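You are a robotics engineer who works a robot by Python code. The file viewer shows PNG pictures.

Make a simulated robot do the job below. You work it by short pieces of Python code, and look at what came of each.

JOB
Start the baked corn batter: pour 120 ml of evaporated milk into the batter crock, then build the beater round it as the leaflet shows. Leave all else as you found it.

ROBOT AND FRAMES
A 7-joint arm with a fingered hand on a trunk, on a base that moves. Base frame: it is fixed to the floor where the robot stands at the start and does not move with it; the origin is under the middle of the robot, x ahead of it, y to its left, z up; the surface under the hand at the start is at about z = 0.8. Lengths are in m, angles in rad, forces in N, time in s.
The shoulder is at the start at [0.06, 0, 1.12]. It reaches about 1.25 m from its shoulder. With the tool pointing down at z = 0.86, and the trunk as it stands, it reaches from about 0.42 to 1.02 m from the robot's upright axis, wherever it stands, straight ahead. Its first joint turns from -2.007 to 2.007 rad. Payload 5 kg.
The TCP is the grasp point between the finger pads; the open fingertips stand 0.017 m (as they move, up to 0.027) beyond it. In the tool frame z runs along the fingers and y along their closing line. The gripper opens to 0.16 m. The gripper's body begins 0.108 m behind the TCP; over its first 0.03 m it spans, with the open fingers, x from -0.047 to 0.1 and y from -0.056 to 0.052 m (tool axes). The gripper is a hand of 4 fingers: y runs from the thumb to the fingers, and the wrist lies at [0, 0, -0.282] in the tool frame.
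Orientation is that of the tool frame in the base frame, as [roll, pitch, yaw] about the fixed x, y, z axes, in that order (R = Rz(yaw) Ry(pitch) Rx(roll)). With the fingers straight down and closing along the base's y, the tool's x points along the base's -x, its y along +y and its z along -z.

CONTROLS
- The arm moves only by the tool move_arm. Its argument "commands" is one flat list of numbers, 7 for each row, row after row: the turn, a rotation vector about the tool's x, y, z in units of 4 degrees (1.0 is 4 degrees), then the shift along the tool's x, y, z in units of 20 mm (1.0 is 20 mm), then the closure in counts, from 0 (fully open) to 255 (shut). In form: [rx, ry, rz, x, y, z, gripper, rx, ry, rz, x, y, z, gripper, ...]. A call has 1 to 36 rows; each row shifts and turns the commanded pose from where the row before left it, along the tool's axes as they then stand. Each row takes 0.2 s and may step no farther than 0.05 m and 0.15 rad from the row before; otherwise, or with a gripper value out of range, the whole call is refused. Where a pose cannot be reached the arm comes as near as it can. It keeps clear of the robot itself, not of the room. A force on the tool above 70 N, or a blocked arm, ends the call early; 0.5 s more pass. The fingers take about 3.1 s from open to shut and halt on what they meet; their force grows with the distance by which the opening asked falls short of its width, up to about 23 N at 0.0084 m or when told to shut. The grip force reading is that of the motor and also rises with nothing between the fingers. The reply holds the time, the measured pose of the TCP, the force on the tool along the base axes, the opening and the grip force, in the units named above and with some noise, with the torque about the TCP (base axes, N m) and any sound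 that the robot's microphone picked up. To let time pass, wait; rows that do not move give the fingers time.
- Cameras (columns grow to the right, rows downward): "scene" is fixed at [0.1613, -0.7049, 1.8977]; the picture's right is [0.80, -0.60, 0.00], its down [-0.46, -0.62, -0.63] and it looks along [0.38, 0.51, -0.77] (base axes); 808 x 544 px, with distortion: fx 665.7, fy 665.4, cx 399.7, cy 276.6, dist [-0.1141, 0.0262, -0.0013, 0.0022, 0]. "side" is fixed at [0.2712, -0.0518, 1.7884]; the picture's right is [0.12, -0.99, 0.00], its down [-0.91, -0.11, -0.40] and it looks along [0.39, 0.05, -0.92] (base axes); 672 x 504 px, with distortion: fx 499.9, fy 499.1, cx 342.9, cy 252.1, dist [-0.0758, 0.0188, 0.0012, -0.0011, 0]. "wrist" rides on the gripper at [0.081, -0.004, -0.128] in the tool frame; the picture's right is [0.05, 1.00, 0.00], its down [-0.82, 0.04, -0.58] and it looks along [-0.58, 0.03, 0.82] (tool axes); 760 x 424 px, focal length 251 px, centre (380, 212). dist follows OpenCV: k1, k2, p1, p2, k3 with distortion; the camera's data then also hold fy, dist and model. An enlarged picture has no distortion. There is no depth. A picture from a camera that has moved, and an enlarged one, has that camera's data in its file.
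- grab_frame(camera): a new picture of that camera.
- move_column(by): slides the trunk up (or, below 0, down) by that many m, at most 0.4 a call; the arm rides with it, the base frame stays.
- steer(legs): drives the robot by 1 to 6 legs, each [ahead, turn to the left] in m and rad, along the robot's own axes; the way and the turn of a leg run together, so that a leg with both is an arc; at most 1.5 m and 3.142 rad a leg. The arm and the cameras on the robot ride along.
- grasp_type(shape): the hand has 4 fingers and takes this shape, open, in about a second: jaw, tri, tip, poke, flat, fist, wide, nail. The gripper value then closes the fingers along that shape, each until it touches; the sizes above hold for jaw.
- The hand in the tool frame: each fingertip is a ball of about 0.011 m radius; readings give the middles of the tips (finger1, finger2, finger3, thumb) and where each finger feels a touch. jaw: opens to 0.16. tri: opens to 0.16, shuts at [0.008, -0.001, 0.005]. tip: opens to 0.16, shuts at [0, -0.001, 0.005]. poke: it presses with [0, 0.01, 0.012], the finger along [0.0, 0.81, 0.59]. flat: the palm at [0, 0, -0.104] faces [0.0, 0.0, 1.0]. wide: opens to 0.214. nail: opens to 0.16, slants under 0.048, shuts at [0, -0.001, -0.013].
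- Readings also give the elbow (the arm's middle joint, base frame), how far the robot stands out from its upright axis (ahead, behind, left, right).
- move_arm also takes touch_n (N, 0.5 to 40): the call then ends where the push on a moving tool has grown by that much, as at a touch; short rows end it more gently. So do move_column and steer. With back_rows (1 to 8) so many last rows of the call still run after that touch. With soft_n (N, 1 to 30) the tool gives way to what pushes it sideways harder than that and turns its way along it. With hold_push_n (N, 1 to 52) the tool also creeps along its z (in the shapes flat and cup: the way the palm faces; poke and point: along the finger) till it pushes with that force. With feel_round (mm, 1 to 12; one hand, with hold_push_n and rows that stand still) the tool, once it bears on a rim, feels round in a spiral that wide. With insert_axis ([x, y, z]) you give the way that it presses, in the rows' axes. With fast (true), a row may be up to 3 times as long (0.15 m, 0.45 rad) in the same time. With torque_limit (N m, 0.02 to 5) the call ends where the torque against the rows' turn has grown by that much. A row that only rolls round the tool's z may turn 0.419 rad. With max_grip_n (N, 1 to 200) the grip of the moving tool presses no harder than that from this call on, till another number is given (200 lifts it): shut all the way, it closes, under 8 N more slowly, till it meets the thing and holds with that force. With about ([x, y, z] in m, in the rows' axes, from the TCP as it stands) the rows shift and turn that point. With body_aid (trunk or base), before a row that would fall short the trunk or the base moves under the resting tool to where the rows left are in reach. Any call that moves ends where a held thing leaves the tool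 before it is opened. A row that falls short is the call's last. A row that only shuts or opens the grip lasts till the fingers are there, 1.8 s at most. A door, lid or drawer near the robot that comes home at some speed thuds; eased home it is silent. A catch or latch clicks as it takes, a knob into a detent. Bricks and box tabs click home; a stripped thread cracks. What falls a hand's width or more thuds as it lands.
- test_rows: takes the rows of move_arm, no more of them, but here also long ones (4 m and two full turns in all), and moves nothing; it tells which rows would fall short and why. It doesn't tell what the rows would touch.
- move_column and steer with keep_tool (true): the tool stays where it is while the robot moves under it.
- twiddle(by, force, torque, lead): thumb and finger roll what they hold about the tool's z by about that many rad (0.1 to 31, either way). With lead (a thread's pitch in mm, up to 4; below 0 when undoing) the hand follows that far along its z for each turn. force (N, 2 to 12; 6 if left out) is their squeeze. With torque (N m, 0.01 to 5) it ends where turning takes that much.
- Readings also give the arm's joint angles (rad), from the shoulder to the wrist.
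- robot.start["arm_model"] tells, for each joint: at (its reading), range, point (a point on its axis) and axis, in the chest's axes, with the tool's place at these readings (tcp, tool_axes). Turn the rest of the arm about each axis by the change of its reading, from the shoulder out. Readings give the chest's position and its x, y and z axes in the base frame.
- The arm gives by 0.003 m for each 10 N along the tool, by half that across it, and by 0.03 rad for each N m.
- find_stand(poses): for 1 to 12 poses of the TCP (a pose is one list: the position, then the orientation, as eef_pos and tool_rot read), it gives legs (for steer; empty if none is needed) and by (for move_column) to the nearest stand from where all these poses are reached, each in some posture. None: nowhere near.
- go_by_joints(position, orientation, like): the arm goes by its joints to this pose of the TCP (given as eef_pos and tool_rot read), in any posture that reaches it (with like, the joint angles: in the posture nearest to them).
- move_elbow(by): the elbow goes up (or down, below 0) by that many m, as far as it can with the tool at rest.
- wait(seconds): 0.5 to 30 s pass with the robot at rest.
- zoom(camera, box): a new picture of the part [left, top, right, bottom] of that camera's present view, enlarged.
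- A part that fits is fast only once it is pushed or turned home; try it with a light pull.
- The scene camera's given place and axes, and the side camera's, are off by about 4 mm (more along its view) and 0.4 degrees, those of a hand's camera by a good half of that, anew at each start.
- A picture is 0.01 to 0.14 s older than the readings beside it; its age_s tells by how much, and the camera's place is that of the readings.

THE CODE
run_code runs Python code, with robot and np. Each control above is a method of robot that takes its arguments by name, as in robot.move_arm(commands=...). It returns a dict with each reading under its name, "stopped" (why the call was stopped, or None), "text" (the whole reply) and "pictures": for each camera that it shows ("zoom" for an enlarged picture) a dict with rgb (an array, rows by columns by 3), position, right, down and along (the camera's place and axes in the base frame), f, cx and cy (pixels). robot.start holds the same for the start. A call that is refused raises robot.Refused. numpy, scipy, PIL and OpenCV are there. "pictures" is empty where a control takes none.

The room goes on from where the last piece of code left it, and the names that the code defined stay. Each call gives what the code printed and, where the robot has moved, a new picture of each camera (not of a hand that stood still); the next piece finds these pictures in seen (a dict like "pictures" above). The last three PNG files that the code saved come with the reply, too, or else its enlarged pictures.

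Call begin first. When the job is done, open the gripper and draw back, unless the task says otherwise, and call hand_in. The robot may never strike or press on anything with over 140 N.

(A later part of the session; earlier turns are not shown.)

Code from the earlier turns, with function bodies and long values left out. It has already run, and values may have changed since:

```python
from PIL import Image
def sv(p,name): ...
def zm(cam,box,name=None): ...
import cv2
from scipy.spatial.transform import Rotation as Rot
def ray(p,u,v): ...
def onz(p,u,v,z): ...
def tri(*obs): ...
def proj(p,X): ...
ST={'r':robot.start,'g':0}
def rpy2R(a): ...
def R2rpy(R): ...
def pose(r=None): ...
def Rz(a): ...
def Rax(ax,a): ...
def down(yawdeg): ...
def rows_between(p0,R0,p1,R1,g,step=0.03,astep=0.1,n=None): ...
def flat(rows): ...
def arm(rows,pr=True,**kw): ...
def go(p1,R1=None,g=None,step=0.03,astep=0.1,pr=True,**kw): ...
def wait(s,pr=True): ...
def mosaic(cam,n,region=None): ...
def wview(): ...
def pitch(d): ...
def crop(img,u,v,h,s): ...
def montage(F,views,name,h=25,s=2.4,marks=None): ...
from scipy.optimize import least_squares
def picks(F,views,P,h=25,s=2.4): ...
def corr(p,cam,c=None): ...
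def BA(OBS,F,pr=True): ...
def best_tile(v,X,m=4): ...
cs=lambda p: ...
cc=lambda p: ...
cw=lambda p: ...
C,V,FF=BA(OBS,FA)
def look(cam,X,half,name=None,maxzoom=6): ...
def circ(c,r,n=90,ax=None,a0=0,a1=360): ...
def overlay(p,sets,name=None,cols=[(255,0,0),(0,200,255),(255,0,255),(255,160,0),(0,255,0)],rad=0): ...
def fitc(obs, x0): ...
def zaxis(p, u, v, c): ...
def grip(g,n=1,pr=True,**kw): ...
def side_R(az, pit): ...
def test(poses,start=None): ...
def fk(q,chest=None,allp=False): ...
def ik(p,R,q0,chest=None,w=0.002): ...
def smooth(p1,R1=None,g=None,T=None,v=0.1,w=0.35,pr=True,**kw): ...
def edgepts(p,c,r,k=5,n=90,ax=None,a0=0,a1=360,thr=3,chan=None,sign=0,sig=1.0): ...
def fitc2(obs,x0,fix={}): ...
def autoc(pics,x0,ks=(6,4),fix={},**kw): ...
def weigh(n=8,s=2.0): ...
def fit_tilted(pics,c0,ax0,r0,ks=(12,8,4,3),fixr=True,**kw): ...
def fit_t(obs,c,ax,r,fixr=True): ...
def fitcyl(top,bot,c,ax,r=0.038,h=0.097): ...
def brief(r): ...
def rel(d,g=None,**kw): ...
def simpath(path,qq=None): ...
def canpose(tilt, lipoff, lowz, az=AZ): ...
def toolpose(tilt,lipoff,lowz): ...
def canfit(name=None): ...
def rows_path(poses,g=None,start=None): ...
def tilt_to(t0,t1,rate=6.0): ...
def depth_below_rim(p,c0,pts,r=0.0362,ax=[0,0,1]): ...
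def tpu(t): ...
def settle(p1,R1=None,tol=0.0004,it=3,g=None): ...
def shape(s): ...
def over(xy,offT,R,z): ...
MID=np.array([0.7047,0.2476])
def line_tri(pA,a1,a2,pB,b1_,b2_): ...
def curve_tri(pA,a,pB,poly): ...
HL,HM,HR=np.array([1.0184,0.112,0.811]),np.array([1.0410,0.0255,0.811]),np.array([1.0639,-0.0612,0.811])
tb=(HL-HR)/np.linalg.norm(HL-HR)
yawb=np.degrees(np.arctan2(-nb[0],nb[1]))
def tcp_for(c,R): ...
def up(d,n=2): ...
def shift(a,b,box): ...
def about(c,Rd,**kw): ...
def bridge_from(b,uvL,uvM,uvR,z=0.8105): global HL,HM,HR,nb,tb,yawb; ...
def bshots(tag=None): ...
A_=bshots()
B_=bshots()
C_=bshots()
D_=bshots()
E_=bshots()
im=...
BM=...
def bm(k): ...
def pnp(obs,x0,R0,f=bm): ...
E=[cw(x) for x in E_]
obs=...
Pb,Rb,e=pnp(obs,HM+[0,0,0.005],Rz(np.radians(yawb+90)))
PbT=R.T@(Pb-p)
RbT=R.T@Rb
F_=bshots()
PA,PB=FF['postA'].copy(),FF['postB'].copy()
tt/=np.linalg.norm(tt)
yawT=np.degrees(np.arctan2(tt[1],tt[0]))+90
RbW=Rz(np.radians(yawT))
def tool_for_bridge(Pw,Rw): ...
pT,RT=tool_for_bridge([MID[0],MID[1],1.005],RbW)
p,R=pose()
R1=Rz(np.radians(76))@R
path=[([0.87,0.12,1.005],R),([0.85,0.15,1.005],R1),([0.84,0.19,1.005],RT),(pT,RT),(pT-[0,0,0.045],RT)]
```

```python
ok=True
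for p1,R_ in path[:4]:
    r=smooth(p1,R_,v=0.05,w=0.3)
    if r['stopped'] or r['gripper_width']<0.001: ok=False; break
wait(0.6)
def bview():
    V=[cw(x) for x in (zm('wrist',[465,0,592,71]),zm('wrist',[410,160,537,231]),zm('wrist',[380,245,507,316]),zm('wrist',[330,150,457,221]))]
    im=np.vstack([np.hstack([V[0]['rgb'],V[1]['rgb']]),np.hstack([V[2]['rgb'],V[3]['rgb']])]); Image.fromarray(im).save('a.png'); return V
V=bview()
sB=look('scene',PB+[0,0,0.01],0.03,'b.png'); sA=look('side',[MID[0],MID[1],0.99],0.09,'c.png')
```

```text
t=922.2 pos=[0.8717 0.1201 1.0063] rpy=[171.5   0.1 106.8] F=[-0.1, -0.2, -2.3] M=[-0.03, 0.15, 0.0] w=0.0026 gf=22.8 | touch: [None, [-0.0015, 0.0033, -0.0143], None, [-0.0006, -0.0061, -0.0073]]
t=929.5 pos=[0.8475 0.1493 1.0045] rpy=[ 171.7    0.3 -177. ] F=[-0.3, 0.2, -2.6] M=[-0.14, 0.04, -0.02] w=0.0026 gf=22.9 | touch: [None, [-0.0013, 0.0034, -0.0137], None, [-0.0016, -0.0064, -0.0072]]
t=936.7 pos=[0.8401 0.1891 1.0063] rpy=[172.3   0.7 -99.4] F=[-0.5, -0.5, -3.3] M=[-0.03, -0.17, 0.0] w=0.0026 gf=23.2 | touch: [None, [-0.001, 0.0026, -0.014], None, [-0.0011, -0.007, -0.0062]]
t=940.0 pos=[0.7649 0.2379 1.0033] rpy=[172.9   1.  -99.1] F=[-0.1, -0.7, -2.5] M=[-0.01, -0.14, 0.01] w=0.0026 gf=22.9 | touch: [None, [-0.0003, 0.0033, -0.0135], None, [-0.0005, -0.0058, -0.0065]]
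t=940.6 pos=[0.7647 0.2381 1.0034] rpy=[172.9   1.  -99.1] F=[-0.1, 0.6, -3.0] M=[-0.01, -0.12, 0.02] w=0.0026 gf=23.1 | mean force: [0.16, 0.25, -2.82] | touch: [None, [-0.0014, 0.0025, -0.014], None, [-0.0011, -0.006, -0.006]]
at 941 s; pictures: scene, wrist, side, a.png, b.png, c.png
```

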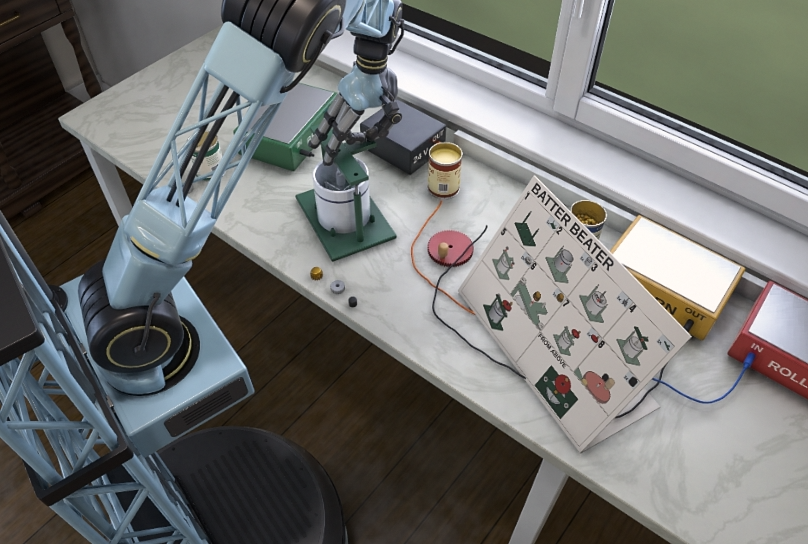

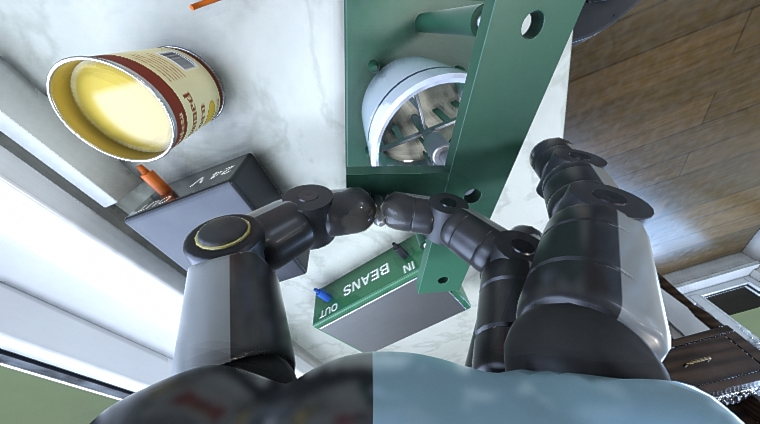

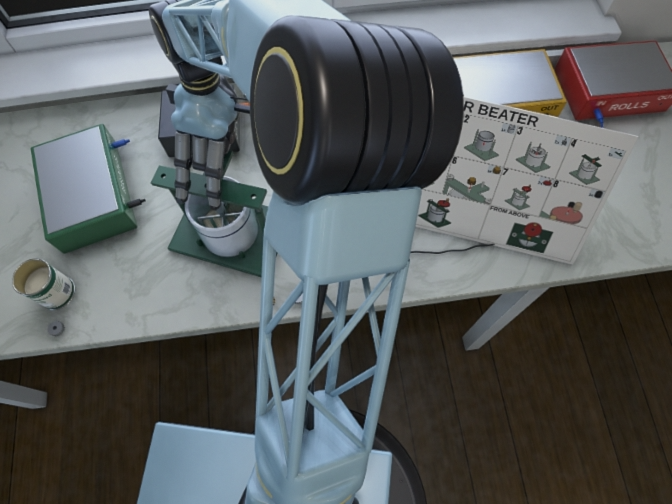

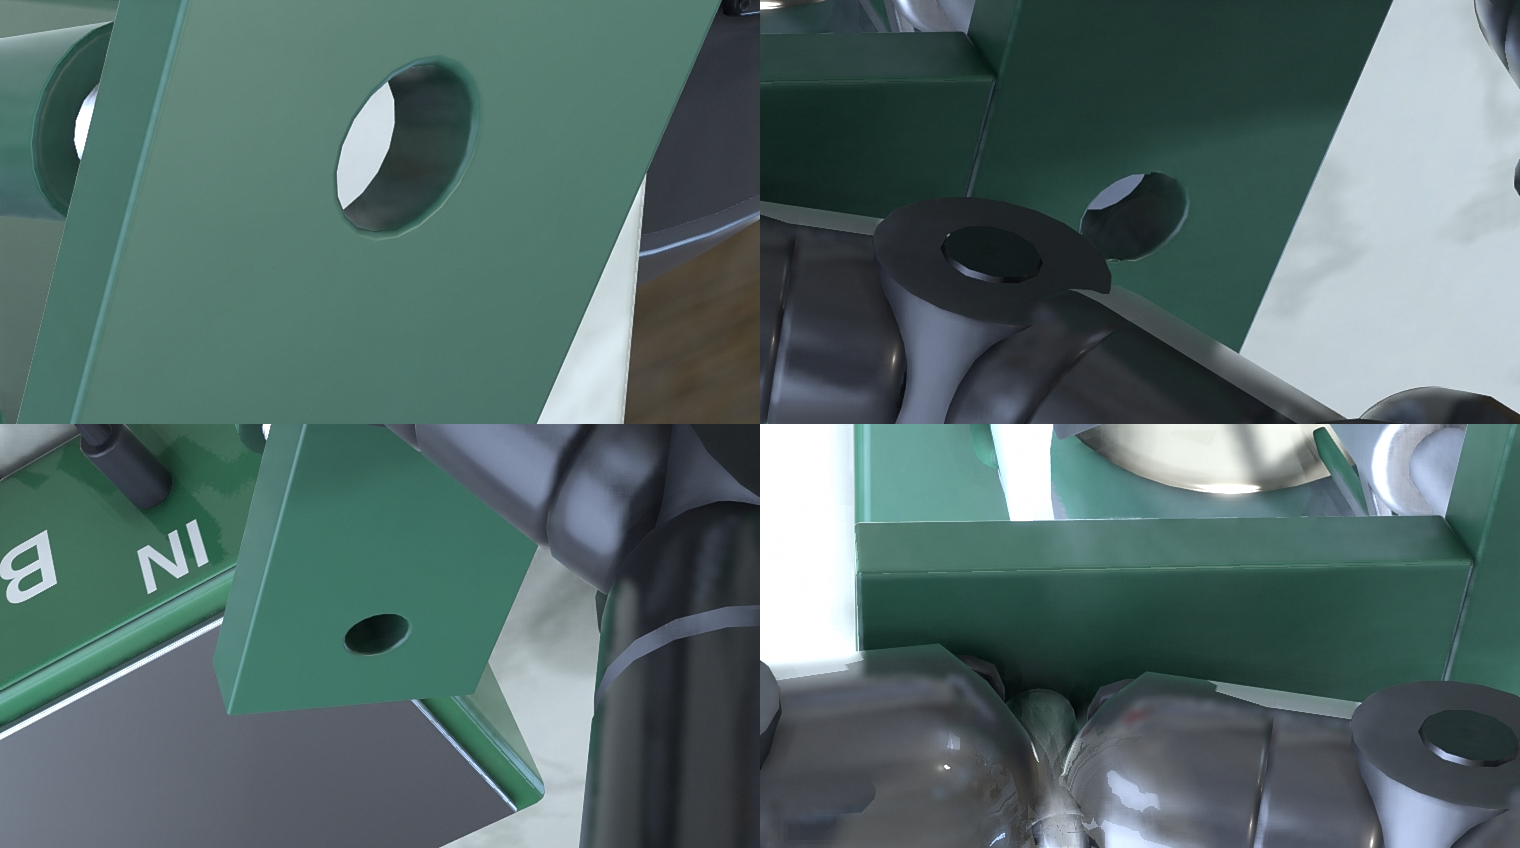

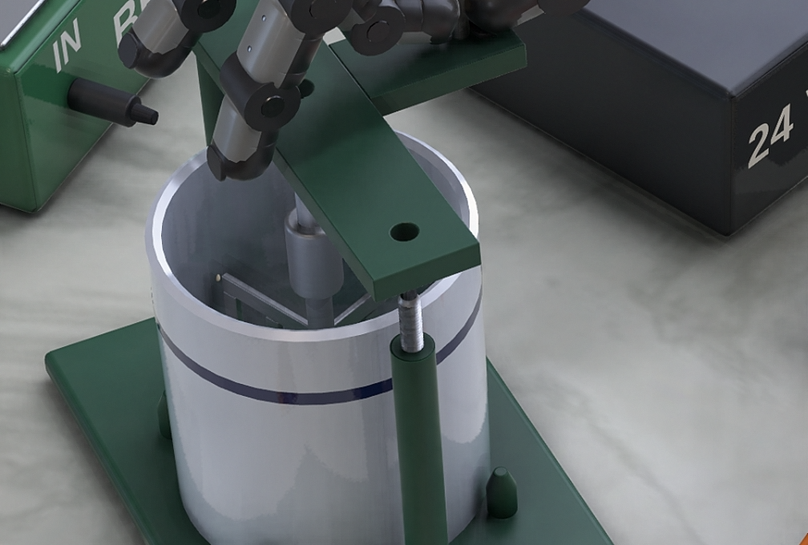

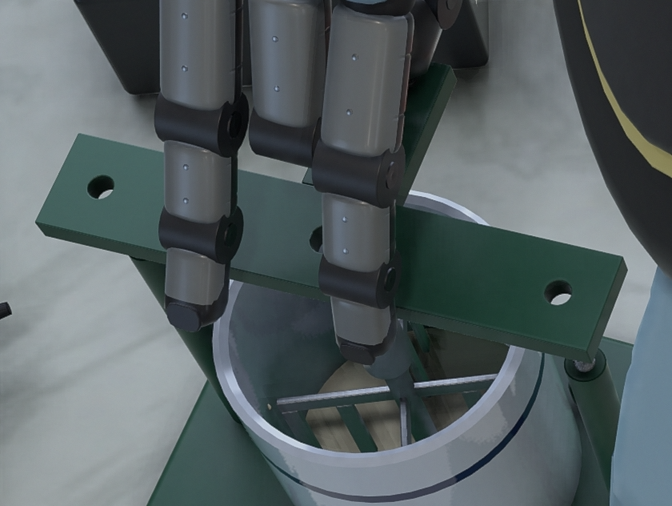

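```python
fx=[(sA,'R',101,187),(sA,'L',558,292),(sA,'Rn',79,134),(sA,'Rf',36,222),(sA,'Ln',623,257),(sA,'Lf',590,349),(sB,'L',404,232),(sB,'Lf',371,280),(sB,'Ln',480,246),(sB,'sL',526,44)]
wr=[(V[0],'L',407,147),(V[1],'M',374,216),(V[2],'R',377,210),(V[2],'Rn',229,290),(V[2],'Rf',474,270),(V[3],'sL',100,148),(V[3],'iL',713,137)]
def rep(Pb,Rb):
    print('pos',Pb,'rpy',np.degrees(R2rpy(Rb)).round(2),'Lbot-B',(Pb+Rb@(bm('L')-[0,0,.01])-PB)*1000,'Rbot-A',(Pb+Rb@(bm('R')-[0,0,.01])-PA)*1000)
for o in (fx,wr,fx+wr):
    Pb,Rb,e=pnp(o,[MID[0],MID[1],1.005],RbW); rep(Pb,Rb); print(e)
print('L',tri((sA,558,292),(sB,404,232)),tri((sA,558,292),(sB,404,232),(V[0],407,147)),'R',tri((sA,101,187),(V[2],377,210)))
print('post B shoulder px',proj(sB,[PB,PB-[0,0,0.0265]]),proj(sA,[PB-[0,0,0.0265]]),proj(V[0],[PB-[0,0,0.0265]]))
```

```text
pos [0.7034 0.2483 1.0028] rpy [  1.43   0.19 171.56] Lbot-B [ 1.0947  0.1875 16.6748] Rbot-A [-3.7696  0.9193 12.0395]
[-1.8 -0.9  4.2  1.   2.1 -2.   0.9  0.4 -0.6 -1.4 -3.9  1.8  2.   1.9  2.   0.3 -0.4 -4.  -5.1  2. ]
pos [0.7041 0.2494 1.0024] rpy [  2.54   0.61 171.08] Lbot-B [ 1.0131  1.2529 17.9735] Rbot-A [-2.3199  1.6279  9.8516]
[-1.1 -2.7 -1.8  3.9 -1.8  4.  -2.8 -2.   2.8 -2.9  4.6 -0.1 -0.3  0.8]
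pos [0.704  0.2493 1.0021] rpy [  2.31   0.92 171.04] Lbot-B [ 0.9079  1.1902 17.3485] Rbot-A [-2.278   1.574   9.9729]
[-1.1 -1.4  0.5  0.5  3.5 -2.5  2.   0.1 -4.1 -2.2 -8.2  1.5 -0.7 -1.1 -1.4 -2.9 -3.4 -7.7 -5.1 -0.1 -3.8 -4.7 -1.8  1.8 -1.4  4.3 -2.3 -0.7  3.  -2.7  5.6
 -1.   0.1 -1.3]
L (array([0.6906, 0.161 , 1.0046]), [0.0001, 0.0001]) (array([0.6899, 0.1606, 1.0057]), [0.0002, 0.0005, 0.0004]) R (array([0.7177, 0.3378, 0.9981]), [0.0, 0.0])
post B shoulder px [[408.2214 294.1839]
 [412.2214 350.3855]] [[585.9571 365.6396]] [[ 88.6059 123.1989]]
at 941 s; pictures: none, as the robot has not moved
```

```python
print('hole',fitc2([(V[0],[(336,180),(479,115),(440,57),(380,238),(360,100),(450,200)])],[0.69,0.16,1.0055,0.005],{2:1.0055}))
Pb=np.array([0.7037,0.2488,1.0025]); Rb=rpy2R(np.radians([2.0,0.4,171.25]))
p,R=pose(); PbT=R.T@(Pb-p); RbT=R.T@Rb
M0=(PA+PB)/2
pT,RT=tool_for_bridge([M0[0],M0[1],0.9935],RbW)
smooth(pT,RT,v=0.01,w=0.03); wait(0.8)
p,R=pose(); rep(p+R@PbT,R@RbT)
V=bview()
sB=look('scene',PB+[0,0,0.01],0.03,'b.png'); sA=look('side',[MID[0],MID[1],0.99],0.09,'c.png')
```

```text
hole (array([0.6893, 0.161 , 1.0055, 0.0052]), 0.00011)
t=943.0 pos=[0.7649 0.2353 0.9941] rpy=[ 172.3    2.9 -100.6] F=[-0.3, -0.1, -1.8] M=[0.0, -0.13, -0.02] w=0.0026 gf=23.0 | touch: [None, [-0.0008, 0.0035, -0.014], None, [-0.0018, -0.0064, -0.0058]]
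t=943.8 pos=[0.7649 0.2354 0.9942] rpy=[ 172.3    2.9 -100.7] F=[-0.1, -0.1, -3.0] M=[-0.01, -0.16, -0.02] w=0.0026 gf=23.2 | mean force: [0.25, 0.07, -2.7] | touch: [None, [-0.0016, 0.0024, -0.0131], None, [-0.0009, -0.0052, -0.0053]]
pos [0.7042 0.2478 0.994 ] rpy [  0.11  -0.16 169.66] Lbot-B [-1.0698  0.34    5.7234] Rbot-A [-0.0664  0.1579  5.2597]
at 944 s; pictures: scene, wrist, side, a.png, b.png, c.png
```

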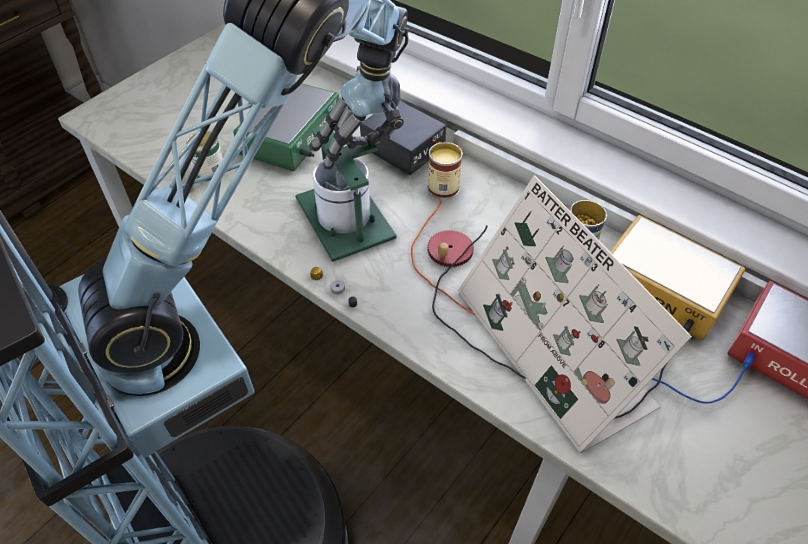

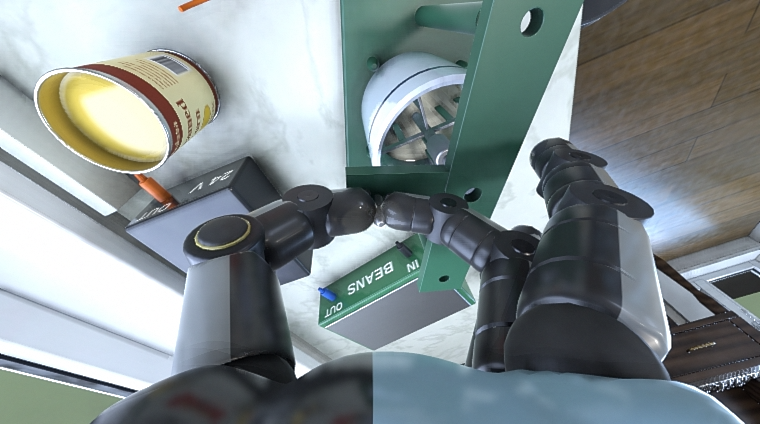

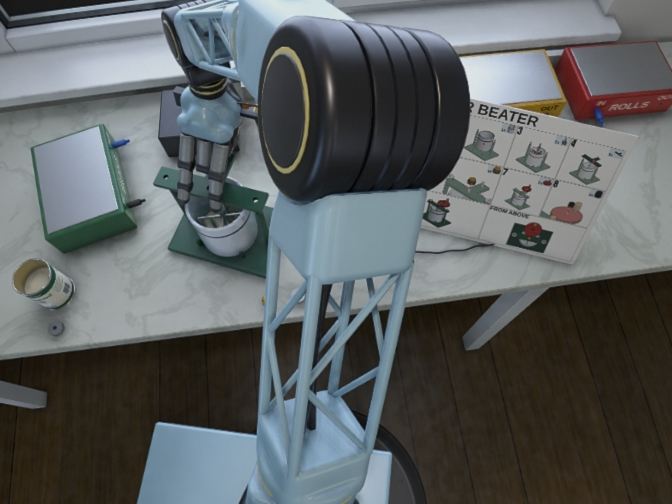

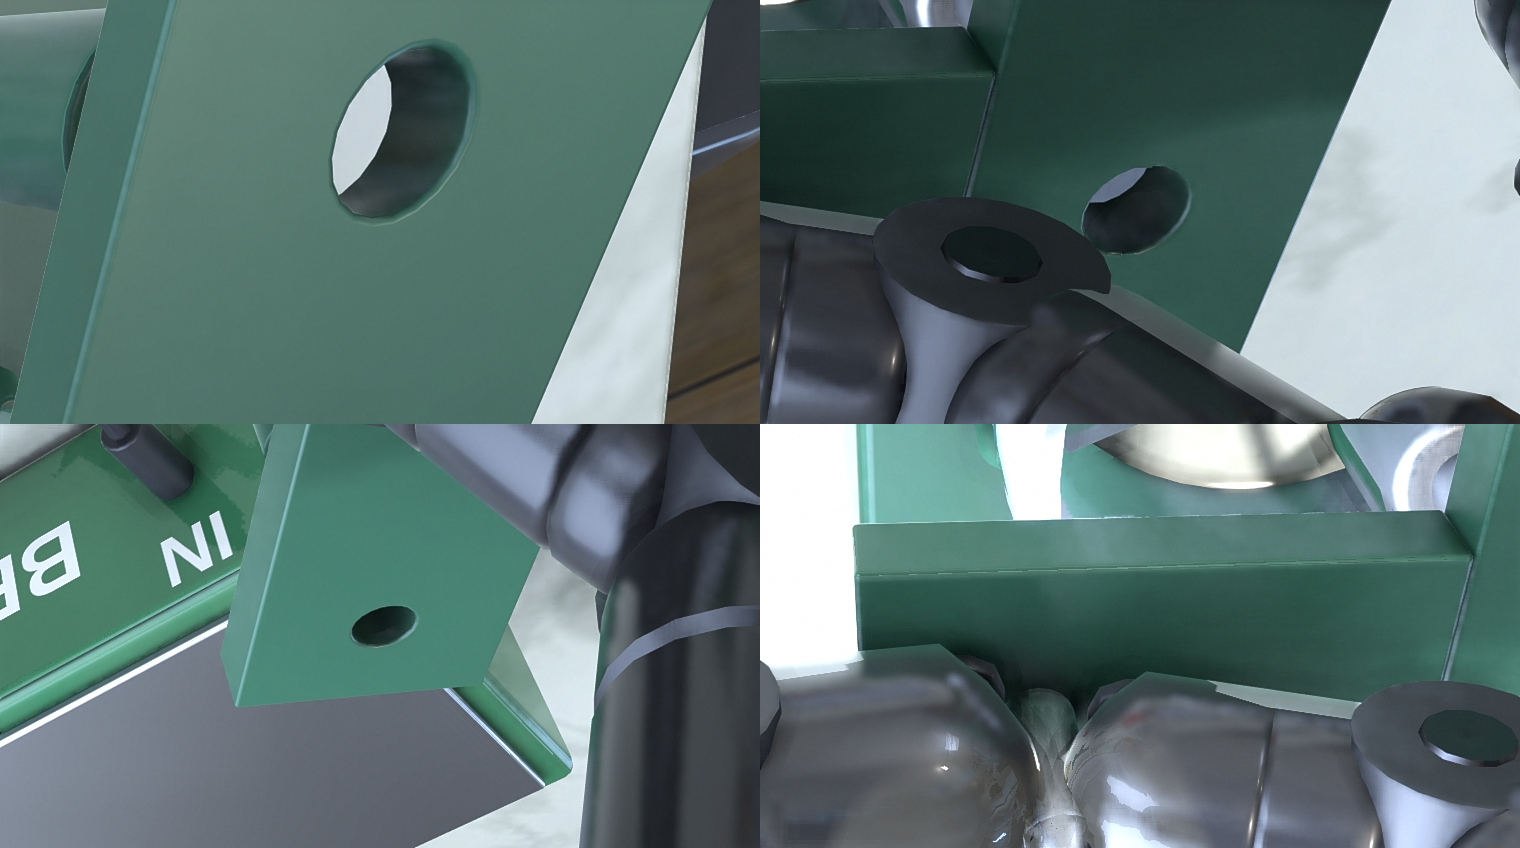

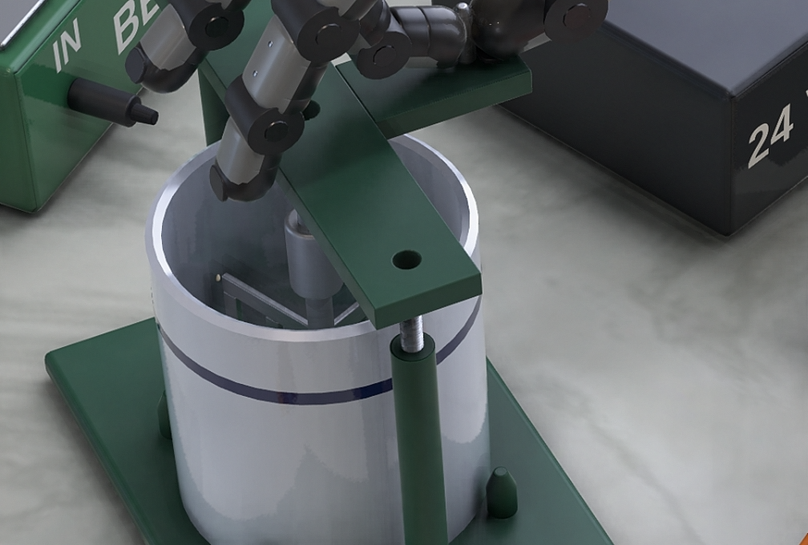

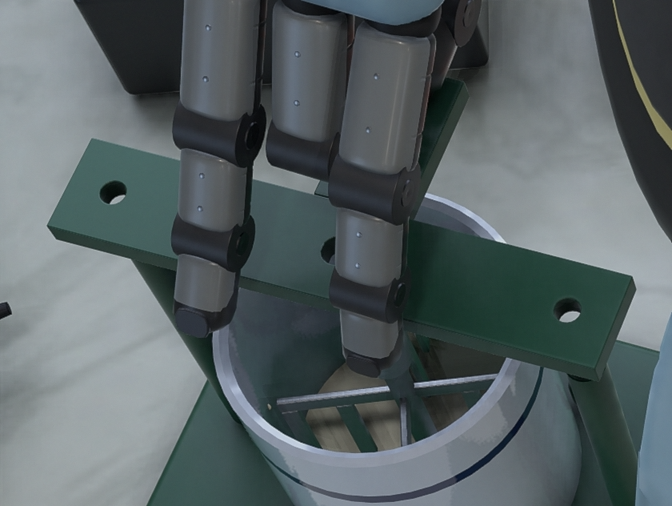

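```python
fx=[(sA,'R',113,192),(sA,'L',568,310),(sA,'Rn',92,139),(sA,'Rf',48,226),(sA,'Ln',633,275),(sA,'Lf',599,367),(sB,'L',406,259),(sB,'Lf',374,309),(sB,'Ln',481,276),(sB,'sL',531,70)]
wr=[(V[0],'L',403,131),(V[1],'M',377,210),(V[2],'R',384,202),(V[2],'Rn',236,283),(V[2],'Rf',483,261),(V[3],'sL',98,150),(V[3],'iL',713,132)]
for o in (fx,wr,fx+wr):
    Pb,Rb,e=pnp(o,[MID[0],MID[1],0.994],RbW); rep(Pb,Rb)
print('L',tri((sA,568,310),(sB,406,259)),tri((sA,568,310),(sB,406,259),(V[0],403,131)),'R',tri((sA,113,192),(V[2],384,202)),PB,PA)
```

```text
pos [0.7036 0.2461 0.9947] rpy [ -0.16  -0.31 170.79] Lbot-B [ 0.0384 -1.5722  6.0889] Rbot-A [-2.4507 -1.153   6.4748]
pos [0.7044 0.2472 0.9932] rpy [  1.12   0.01 170.2 ] Lbot-B [-0.0698 -0.5815  6.5142] Rbot-A [-0.7271 -0.503   2.8765]
pos [0.7044 0.2471 0.9931] rpy [  0.96   0.23 170.19] Lbot-B [-0.0546 -0.65    6.2076] Rbot-A [-0.68   -0.5681  3.0536]
L (array([0.6891, 0.1587, 0.9947]), [0.0, 0.0]) (array([0.689 , 0.1587, 0.9949]), [0.0, 0.0001, 0.0001]) R (array([0.7196, 0.3358, 0.9912]), [0.0005, 0.0005]) [0.6891 0.1589 0.9784] [0.7204 0.3362 0.9785]
at 944 s; pictures: none, as the robot has not moved
```

```python
p,R=pose(); PbT=R.T@(np.array([0.7043,0.2471,0.9932])-p); RbT=R.T@rpy2R(np.radians([1.0,0.0,170.25]))
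r=go(p+[0.0003,0.0003,-0.016],None,step=0.0015,touch_n=2.0); wait(0.6)
p,R=pose(); rep(p+R@PbT,R@RbT)
V=bview()
sB=look('scene',PB+[0,0,0.01],0.03,'b.png'); sA=look('side',[MID[0],MID[1],0.99],0.09,'c.png')
```

```text
t=946.3 pos=[0.7662 0.2368 0.9795] rpy=[ 172.3    2.9 -100.7] F=[-0.3, 0.4, -2.9] M=[-0.01, -0.15, 0.01] w=0.0024 gf=22.9 | touch: [None, [-0.0024, 0.0024, -0.0141], None, [-0.0013, -0.0061, -0.0068]]
t=946.9 pos=[0.7661 0.2368 0.9797] rpy=[ 172.3    2.9 -100.7] F=[-0.4, 0.2, -2.2] M=[0.0, -0.13, 0.0] w=0.0024 gf=23.4 | mean force: [-0.85, -0.14, -2.77] | touch: [None, [-0.0022, 0.0031, -0.0135], None, [-0.0013, -0.0066, -0.0057]]
pos [0.7055 0.2485 0.9787] rpy [  1.     0.   170.25] Lbot-B [ 1.1275  0.7302 -8.1215] Rbot-A [  0.3052   0.844  -11.3935]
at 947 s; pictures: scene, wrist, side, a.png, b.png, c.png
```

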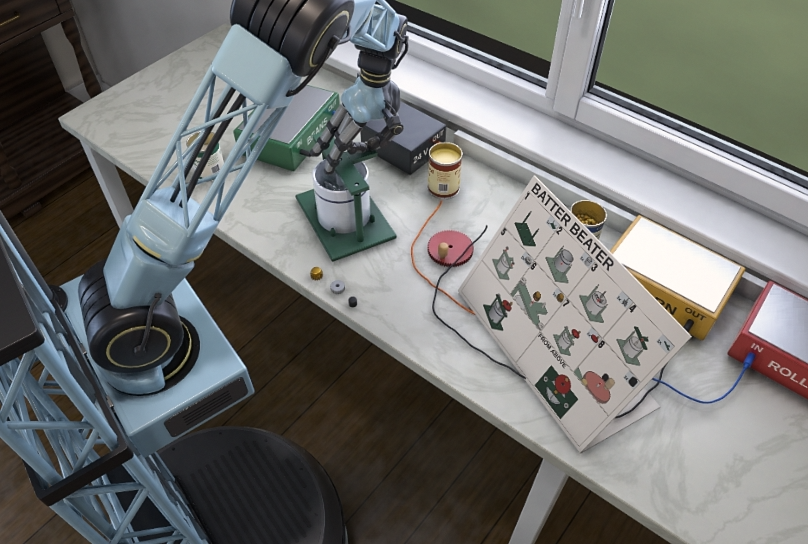

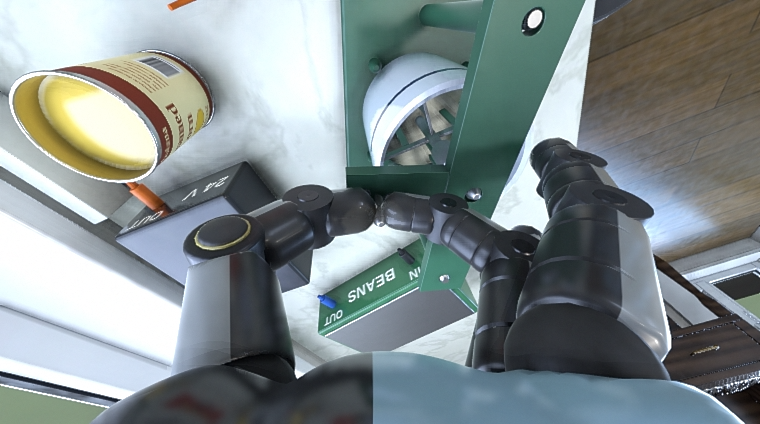

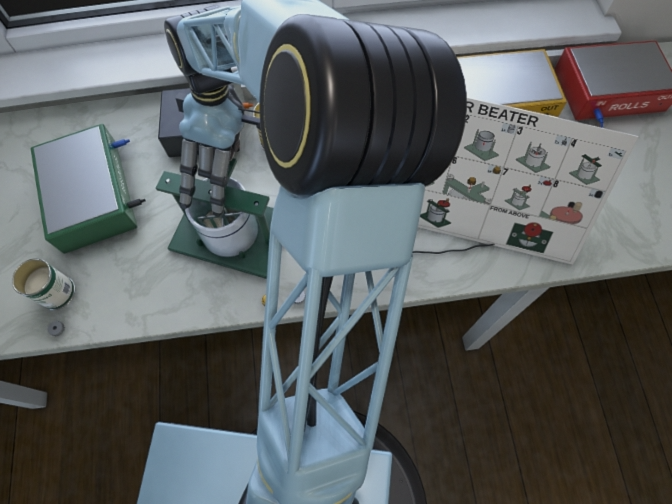

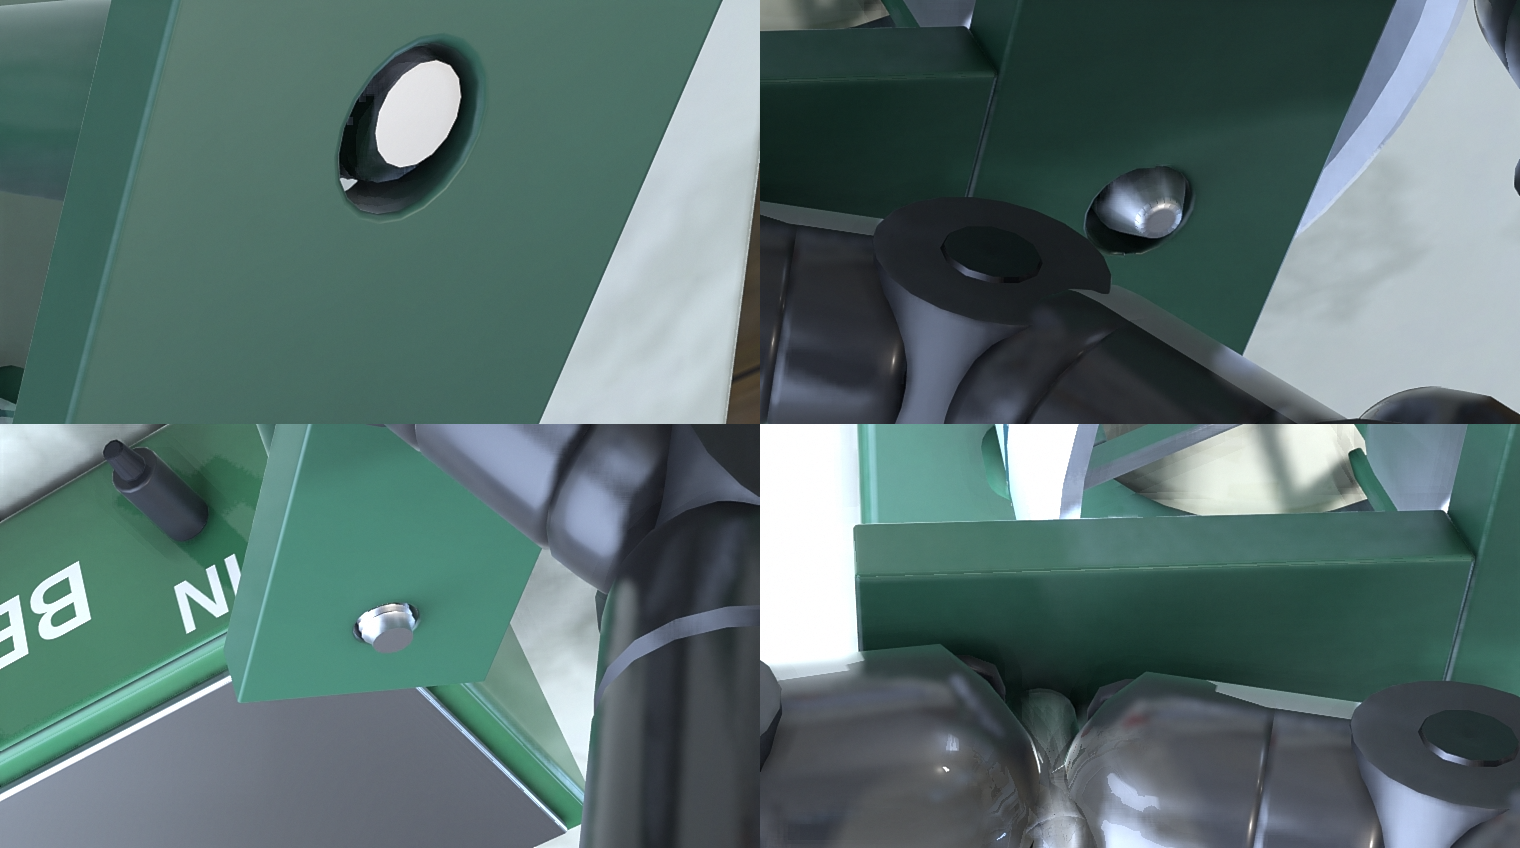

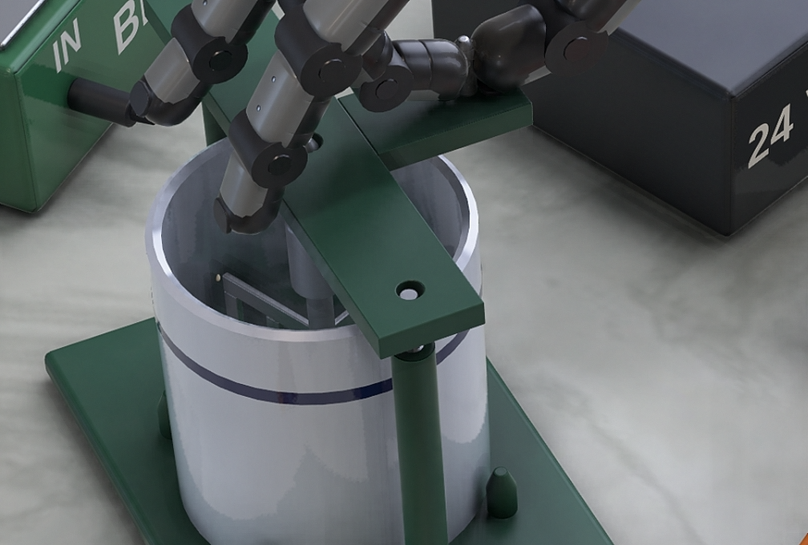

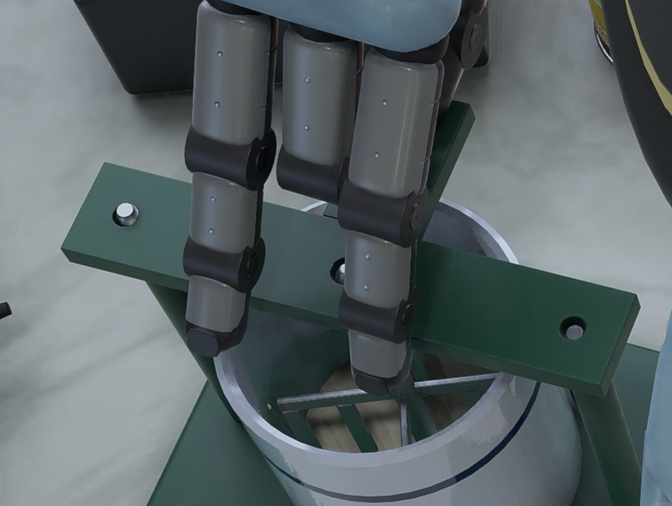

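```python
p,R=pose()
r=go(p+[-0.0006,-0.0005,-0.021],None,step=0.0015,touch_n=3.0); wait(0.6)
p,R=pose(); rep(p+R@PbT,R@RbT)
sB=look('scene',PB+[0,0,0.0],0.03,'b.png')
```

```text
t=950.4 pos=[0.7659 0.2364 0.962 ] rpy=[ 172.2    2.8 -100.7] F=[0.3, 0.3, -0.7] M=[0.03, -0.01, 0.01] w=0.0031 gf=23.1 STOP:stopped in row 15: the force on the tool changed by as much as was asked; the commanded pose now lies on the r | touch: [None, [-0.0012, 0.0034, -0.0122], None, [-0.0019, -0.0045, -0.0107]]
t=951.0 pos=[0.7659 0.2365 0.9621] rpy=[ 172.2    2.8 -100.7] F=[-0.6, 0.1, -2.1] M=[0.02, -0.08, -0.02] w=0.0031 gf=22.7 | mean force: [-0.47, -0.62, -1.24] | touch: [None, [-0.002, 0.0037, -0.0124], None, [-0.0023, -0.0048, -0.01]]
pos [0.7053 0.2482 0.9613] rpy [  1.05  -0.17 170.26] Lbot-B [  0.9099   0.415  -25.451 ] Rbot-A [  0.0511   0.5319 -28.8942]
at 951 s; pictures: scene, wrist, side, b.png
```

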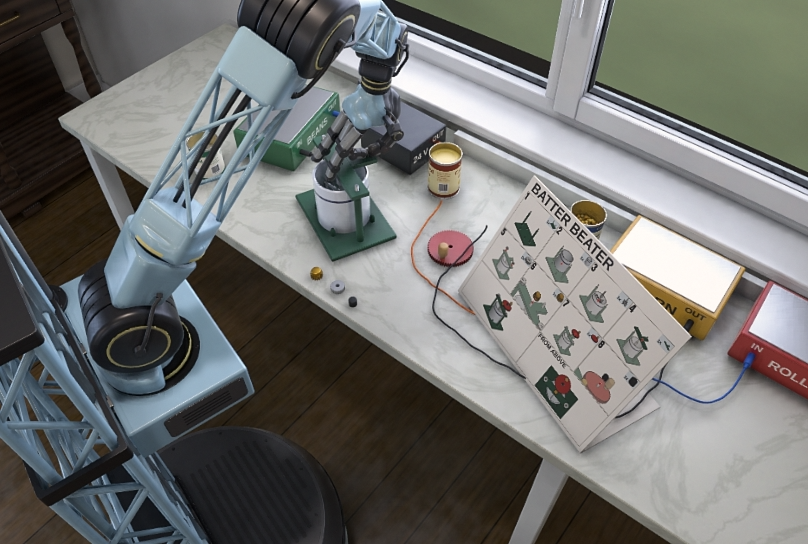

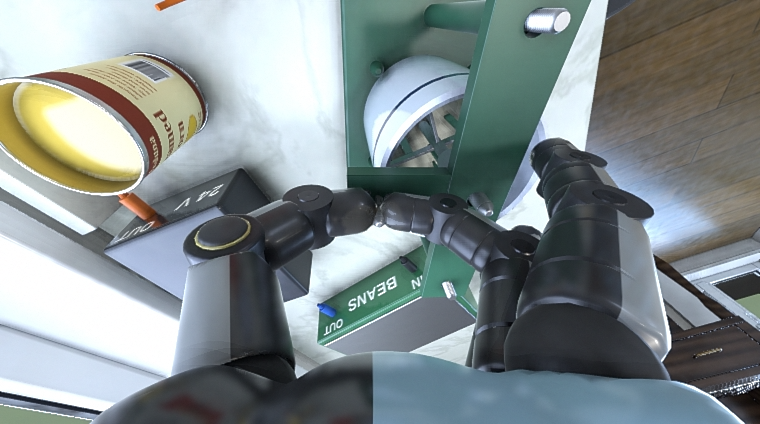

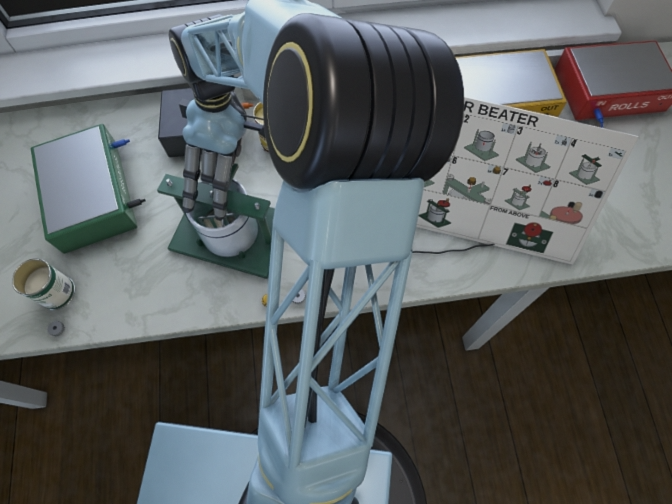

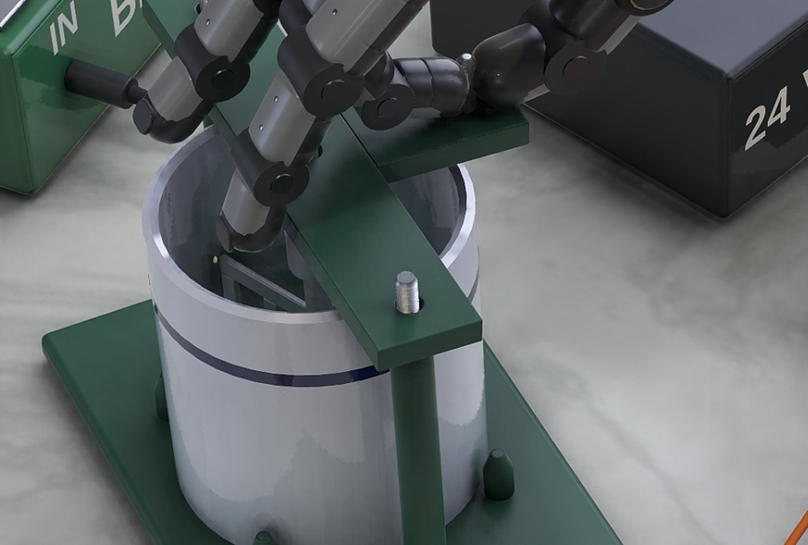

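```python
arm([[0,0,0,0,0,0,g] for g in (246,240,232,228)]+[[0,0,0,0,0,0,228]]*2)
p,R=pose()
r=go(p+[0,0,0.03],None,step=0.004,touch_n=3)
smooth([0.76,0.22,1.06],down(60),v=0.06)
smooth([0.72,0.2,1.07],down(0),v=0.08,w=0.5)
wait(0.6)
look('scene',[MID[0],MID[1],0.94],0.09,'a.png'); w1=look('wrist',[MID[0],MID[1],0.96],0.075,'b.png')
```

```text
t=953.2 pos=[0.7659 0.2365 0.9624] rpy=[ 172.2    2.8 -100.7] F=[-0.1, 0.3, -0.4] M=[-0.04, -0.05, -0.01] w=0.0163 gf=0.1 | mean force: [-0.13, -0.27, -0.08]
t=955.2 pos=[0.7644 0.2362 0.9917] rpy=[ 172.2    2.8 -100.7] F=[-0.1, 0.2, -0.4] M=[0.01, -0.03, -0.01] w=0.0164 gf=0.1
t=957.7 pos=[0.7612 0.2188 1.0609] rpy=[-179.7    0.4 -119.9] F=[-0.6, -0.3, 0.3] M=[-0.01, -0.05, 0.0] w=0.0164 gf=0.0
t=961.4 pos=[0.7197 0.201  1.0688] rpy=[-179.9   -0.1 -179.9] F=[-0.3, 0.1, -0.2] M=[0.01, -0.04, -0.02] w=0.0164 gf=0.1
t=962.0 pos=[0.7199 0.2011 1.0686] rpy=[-179.9   -0.2 -179.8] F=[0.4, 0.5, 0.9] M=[-0.05, 0.02, 0.03] w=0.0164 gf=0.0 | mean force: [-0.06, 0.01, 0.05]
at 962 s; pictures: scene, wrist, side, a.png, b.png
```

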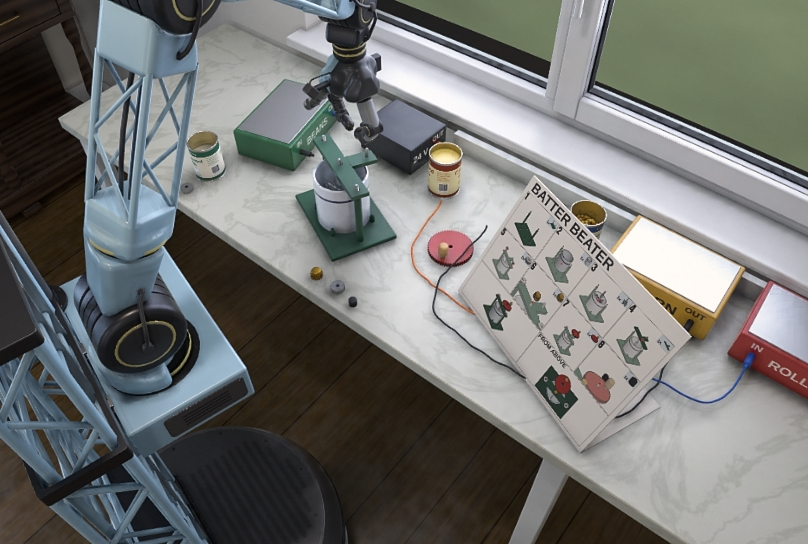

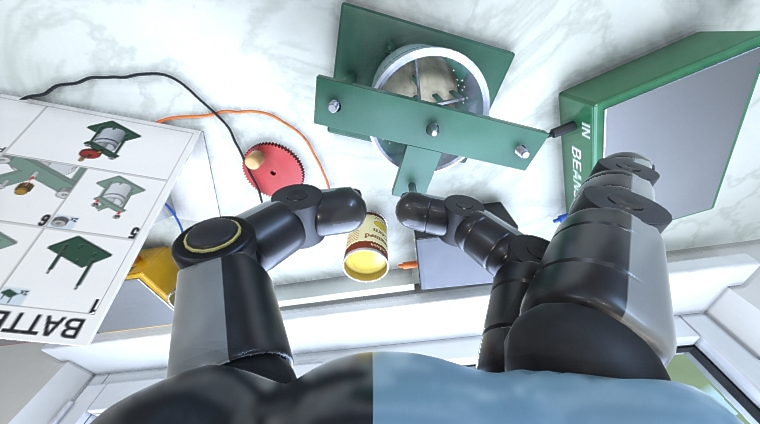

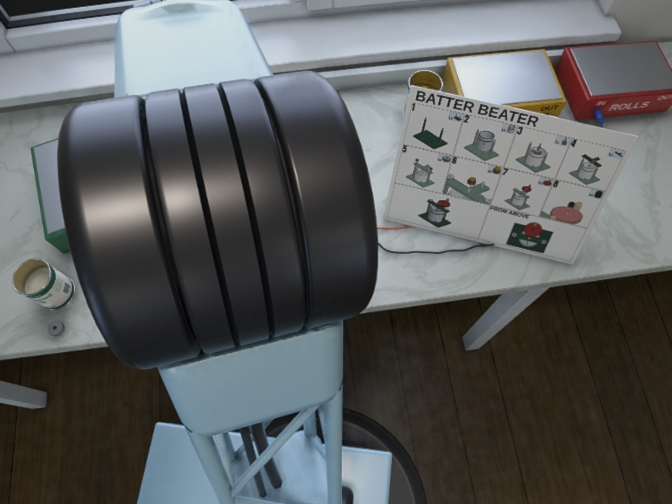

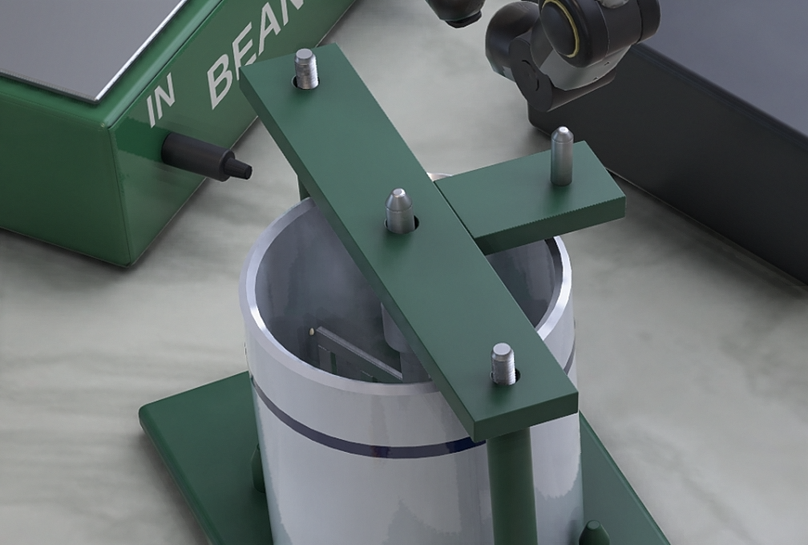

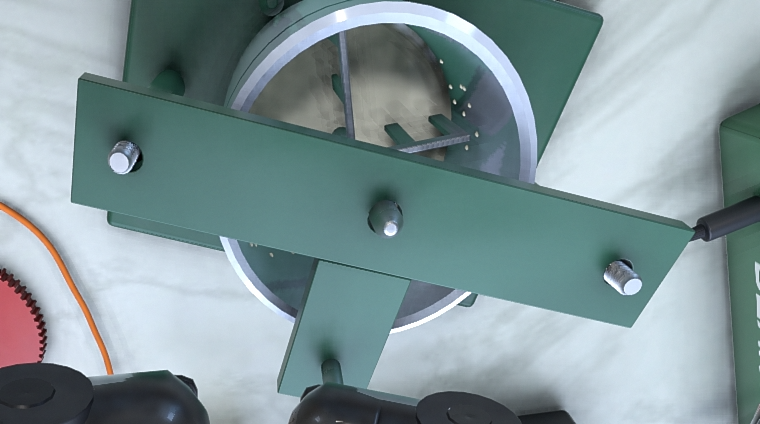

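```python
s1=look('scene',[MID[0],MID[1],0.94],0.09)
o=[(s1,'Lf',472,422),(s1,'Ln',578,390),(s1,'Rf',240,70),(s1,'Rn',336,44),(s1,'sL',625,196),(s1,'iL',475,237),(w1,'Lf',79,79),(w1,'Ln',71,202),(w1,'Rf',694,231),(w1,'Rn',631,327),(w1,'sL',277,391),(w1,'iL',318,260)]
Pb,Rb,e=pnp(o,[MID[0],MID[1],0.962],RbW); rep(Pb,Rb); print(e)
print(tri((s1,501,348),(w1,118,162)),tri((s1,304,53),(w1,632,286)),tri((s1,398,192),(w1,391,228)))
look('wrist',PB-[0,0,0.008],0.02,'c.png')
N1=FF['nut1'].copy(); RN=down(-100)
smooth([0.66,0.07,1.05],down(-50),g=190,v=0.1,w=0.5)
smooth([N1[0],N1[1],0.99],RN,g=190,v=0.1,w=0.5)
smooth([N1[0],N1[1],0.85],RN,g=190,v=0.07)
wait(0.6); print(ST['r']['joint angles'],ST['r']['fingertips'])
n1=look('wrist',N1,0.035,'a.png'); n1s=look('scene',N1,0.03,'b.png')
```

```text
pos [0.7048 0.2475 0.9656] rpy [ -0.71  -3.49 170.67] Lbot-B [  0.4496   0.0478 -23.9148] Rbot-A [ -1.539    0.3718 -21.8083]
[ 0.7 -0.6 -0.6 -0.1 -2.5 -2.6  0.  -2.4 -3.2 -0.2 -2.7  1.3  1.1  0.5  1.8  2.5 -2.9 -1.8 -4.6  1.2 -1.1  0.3 -2.1 -1.2]
(array([0.6888, 0.1588, 0.9786]), [0.0002, 0.0002]) (array([0.7205, 0.3363, 0.9782]), [0.0004, 0.0004]) (array([0.7046, 0.2481, 0.9794]), [0.0004, 0.0004])
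t=965.3 pos=[0.6587 0.0692 1.0497] rpy=[-179.8    0.1  129.9] F=[-0.9, -0.1, -0.2] M=[-0.05, 0.0, 0.0] w=0.0396 gf=0.1
t=968.6 pos=[0.5772 0.0803 0.9912] rpy=[179.9  -0.1  79.9] F=[0.4, 0.4, 0.2] M=[0.03, 0.01, 0.0] w=0.0396 gf=0.0
t=972.2 pos=[0.5767 0.0793 0.8498] rpy=[179.9  -0.1  79.9] F=[0.1, -0.2, 0.9] M=[-0.01, -0.01, -0.01] w=0.0396 gf=0.0
t=972.8 pos=[0.5767 0.0794 0.8495] rpy=[179.9  -0.1  79.9] F=[-0.1, 0.4, -0.1] M=[-0.01, 0.02, -0.02] w=0.0396 gf=0.2 | mean force: [0.0, -0.53, -0.27]
[-0.091, 0.407, 0.117, 2.456, -0.164, 0.283, 0.534] [[0.0296, 0.1218, -0.013], [0.0, 0.0313, -0.0112], [-0.03, 0.1226, -0.0113], [-0.0004, -0.0329, -0.0139]]
at 973 s; pictures: scene, wrist, side, c.png, a.png, b.png
```

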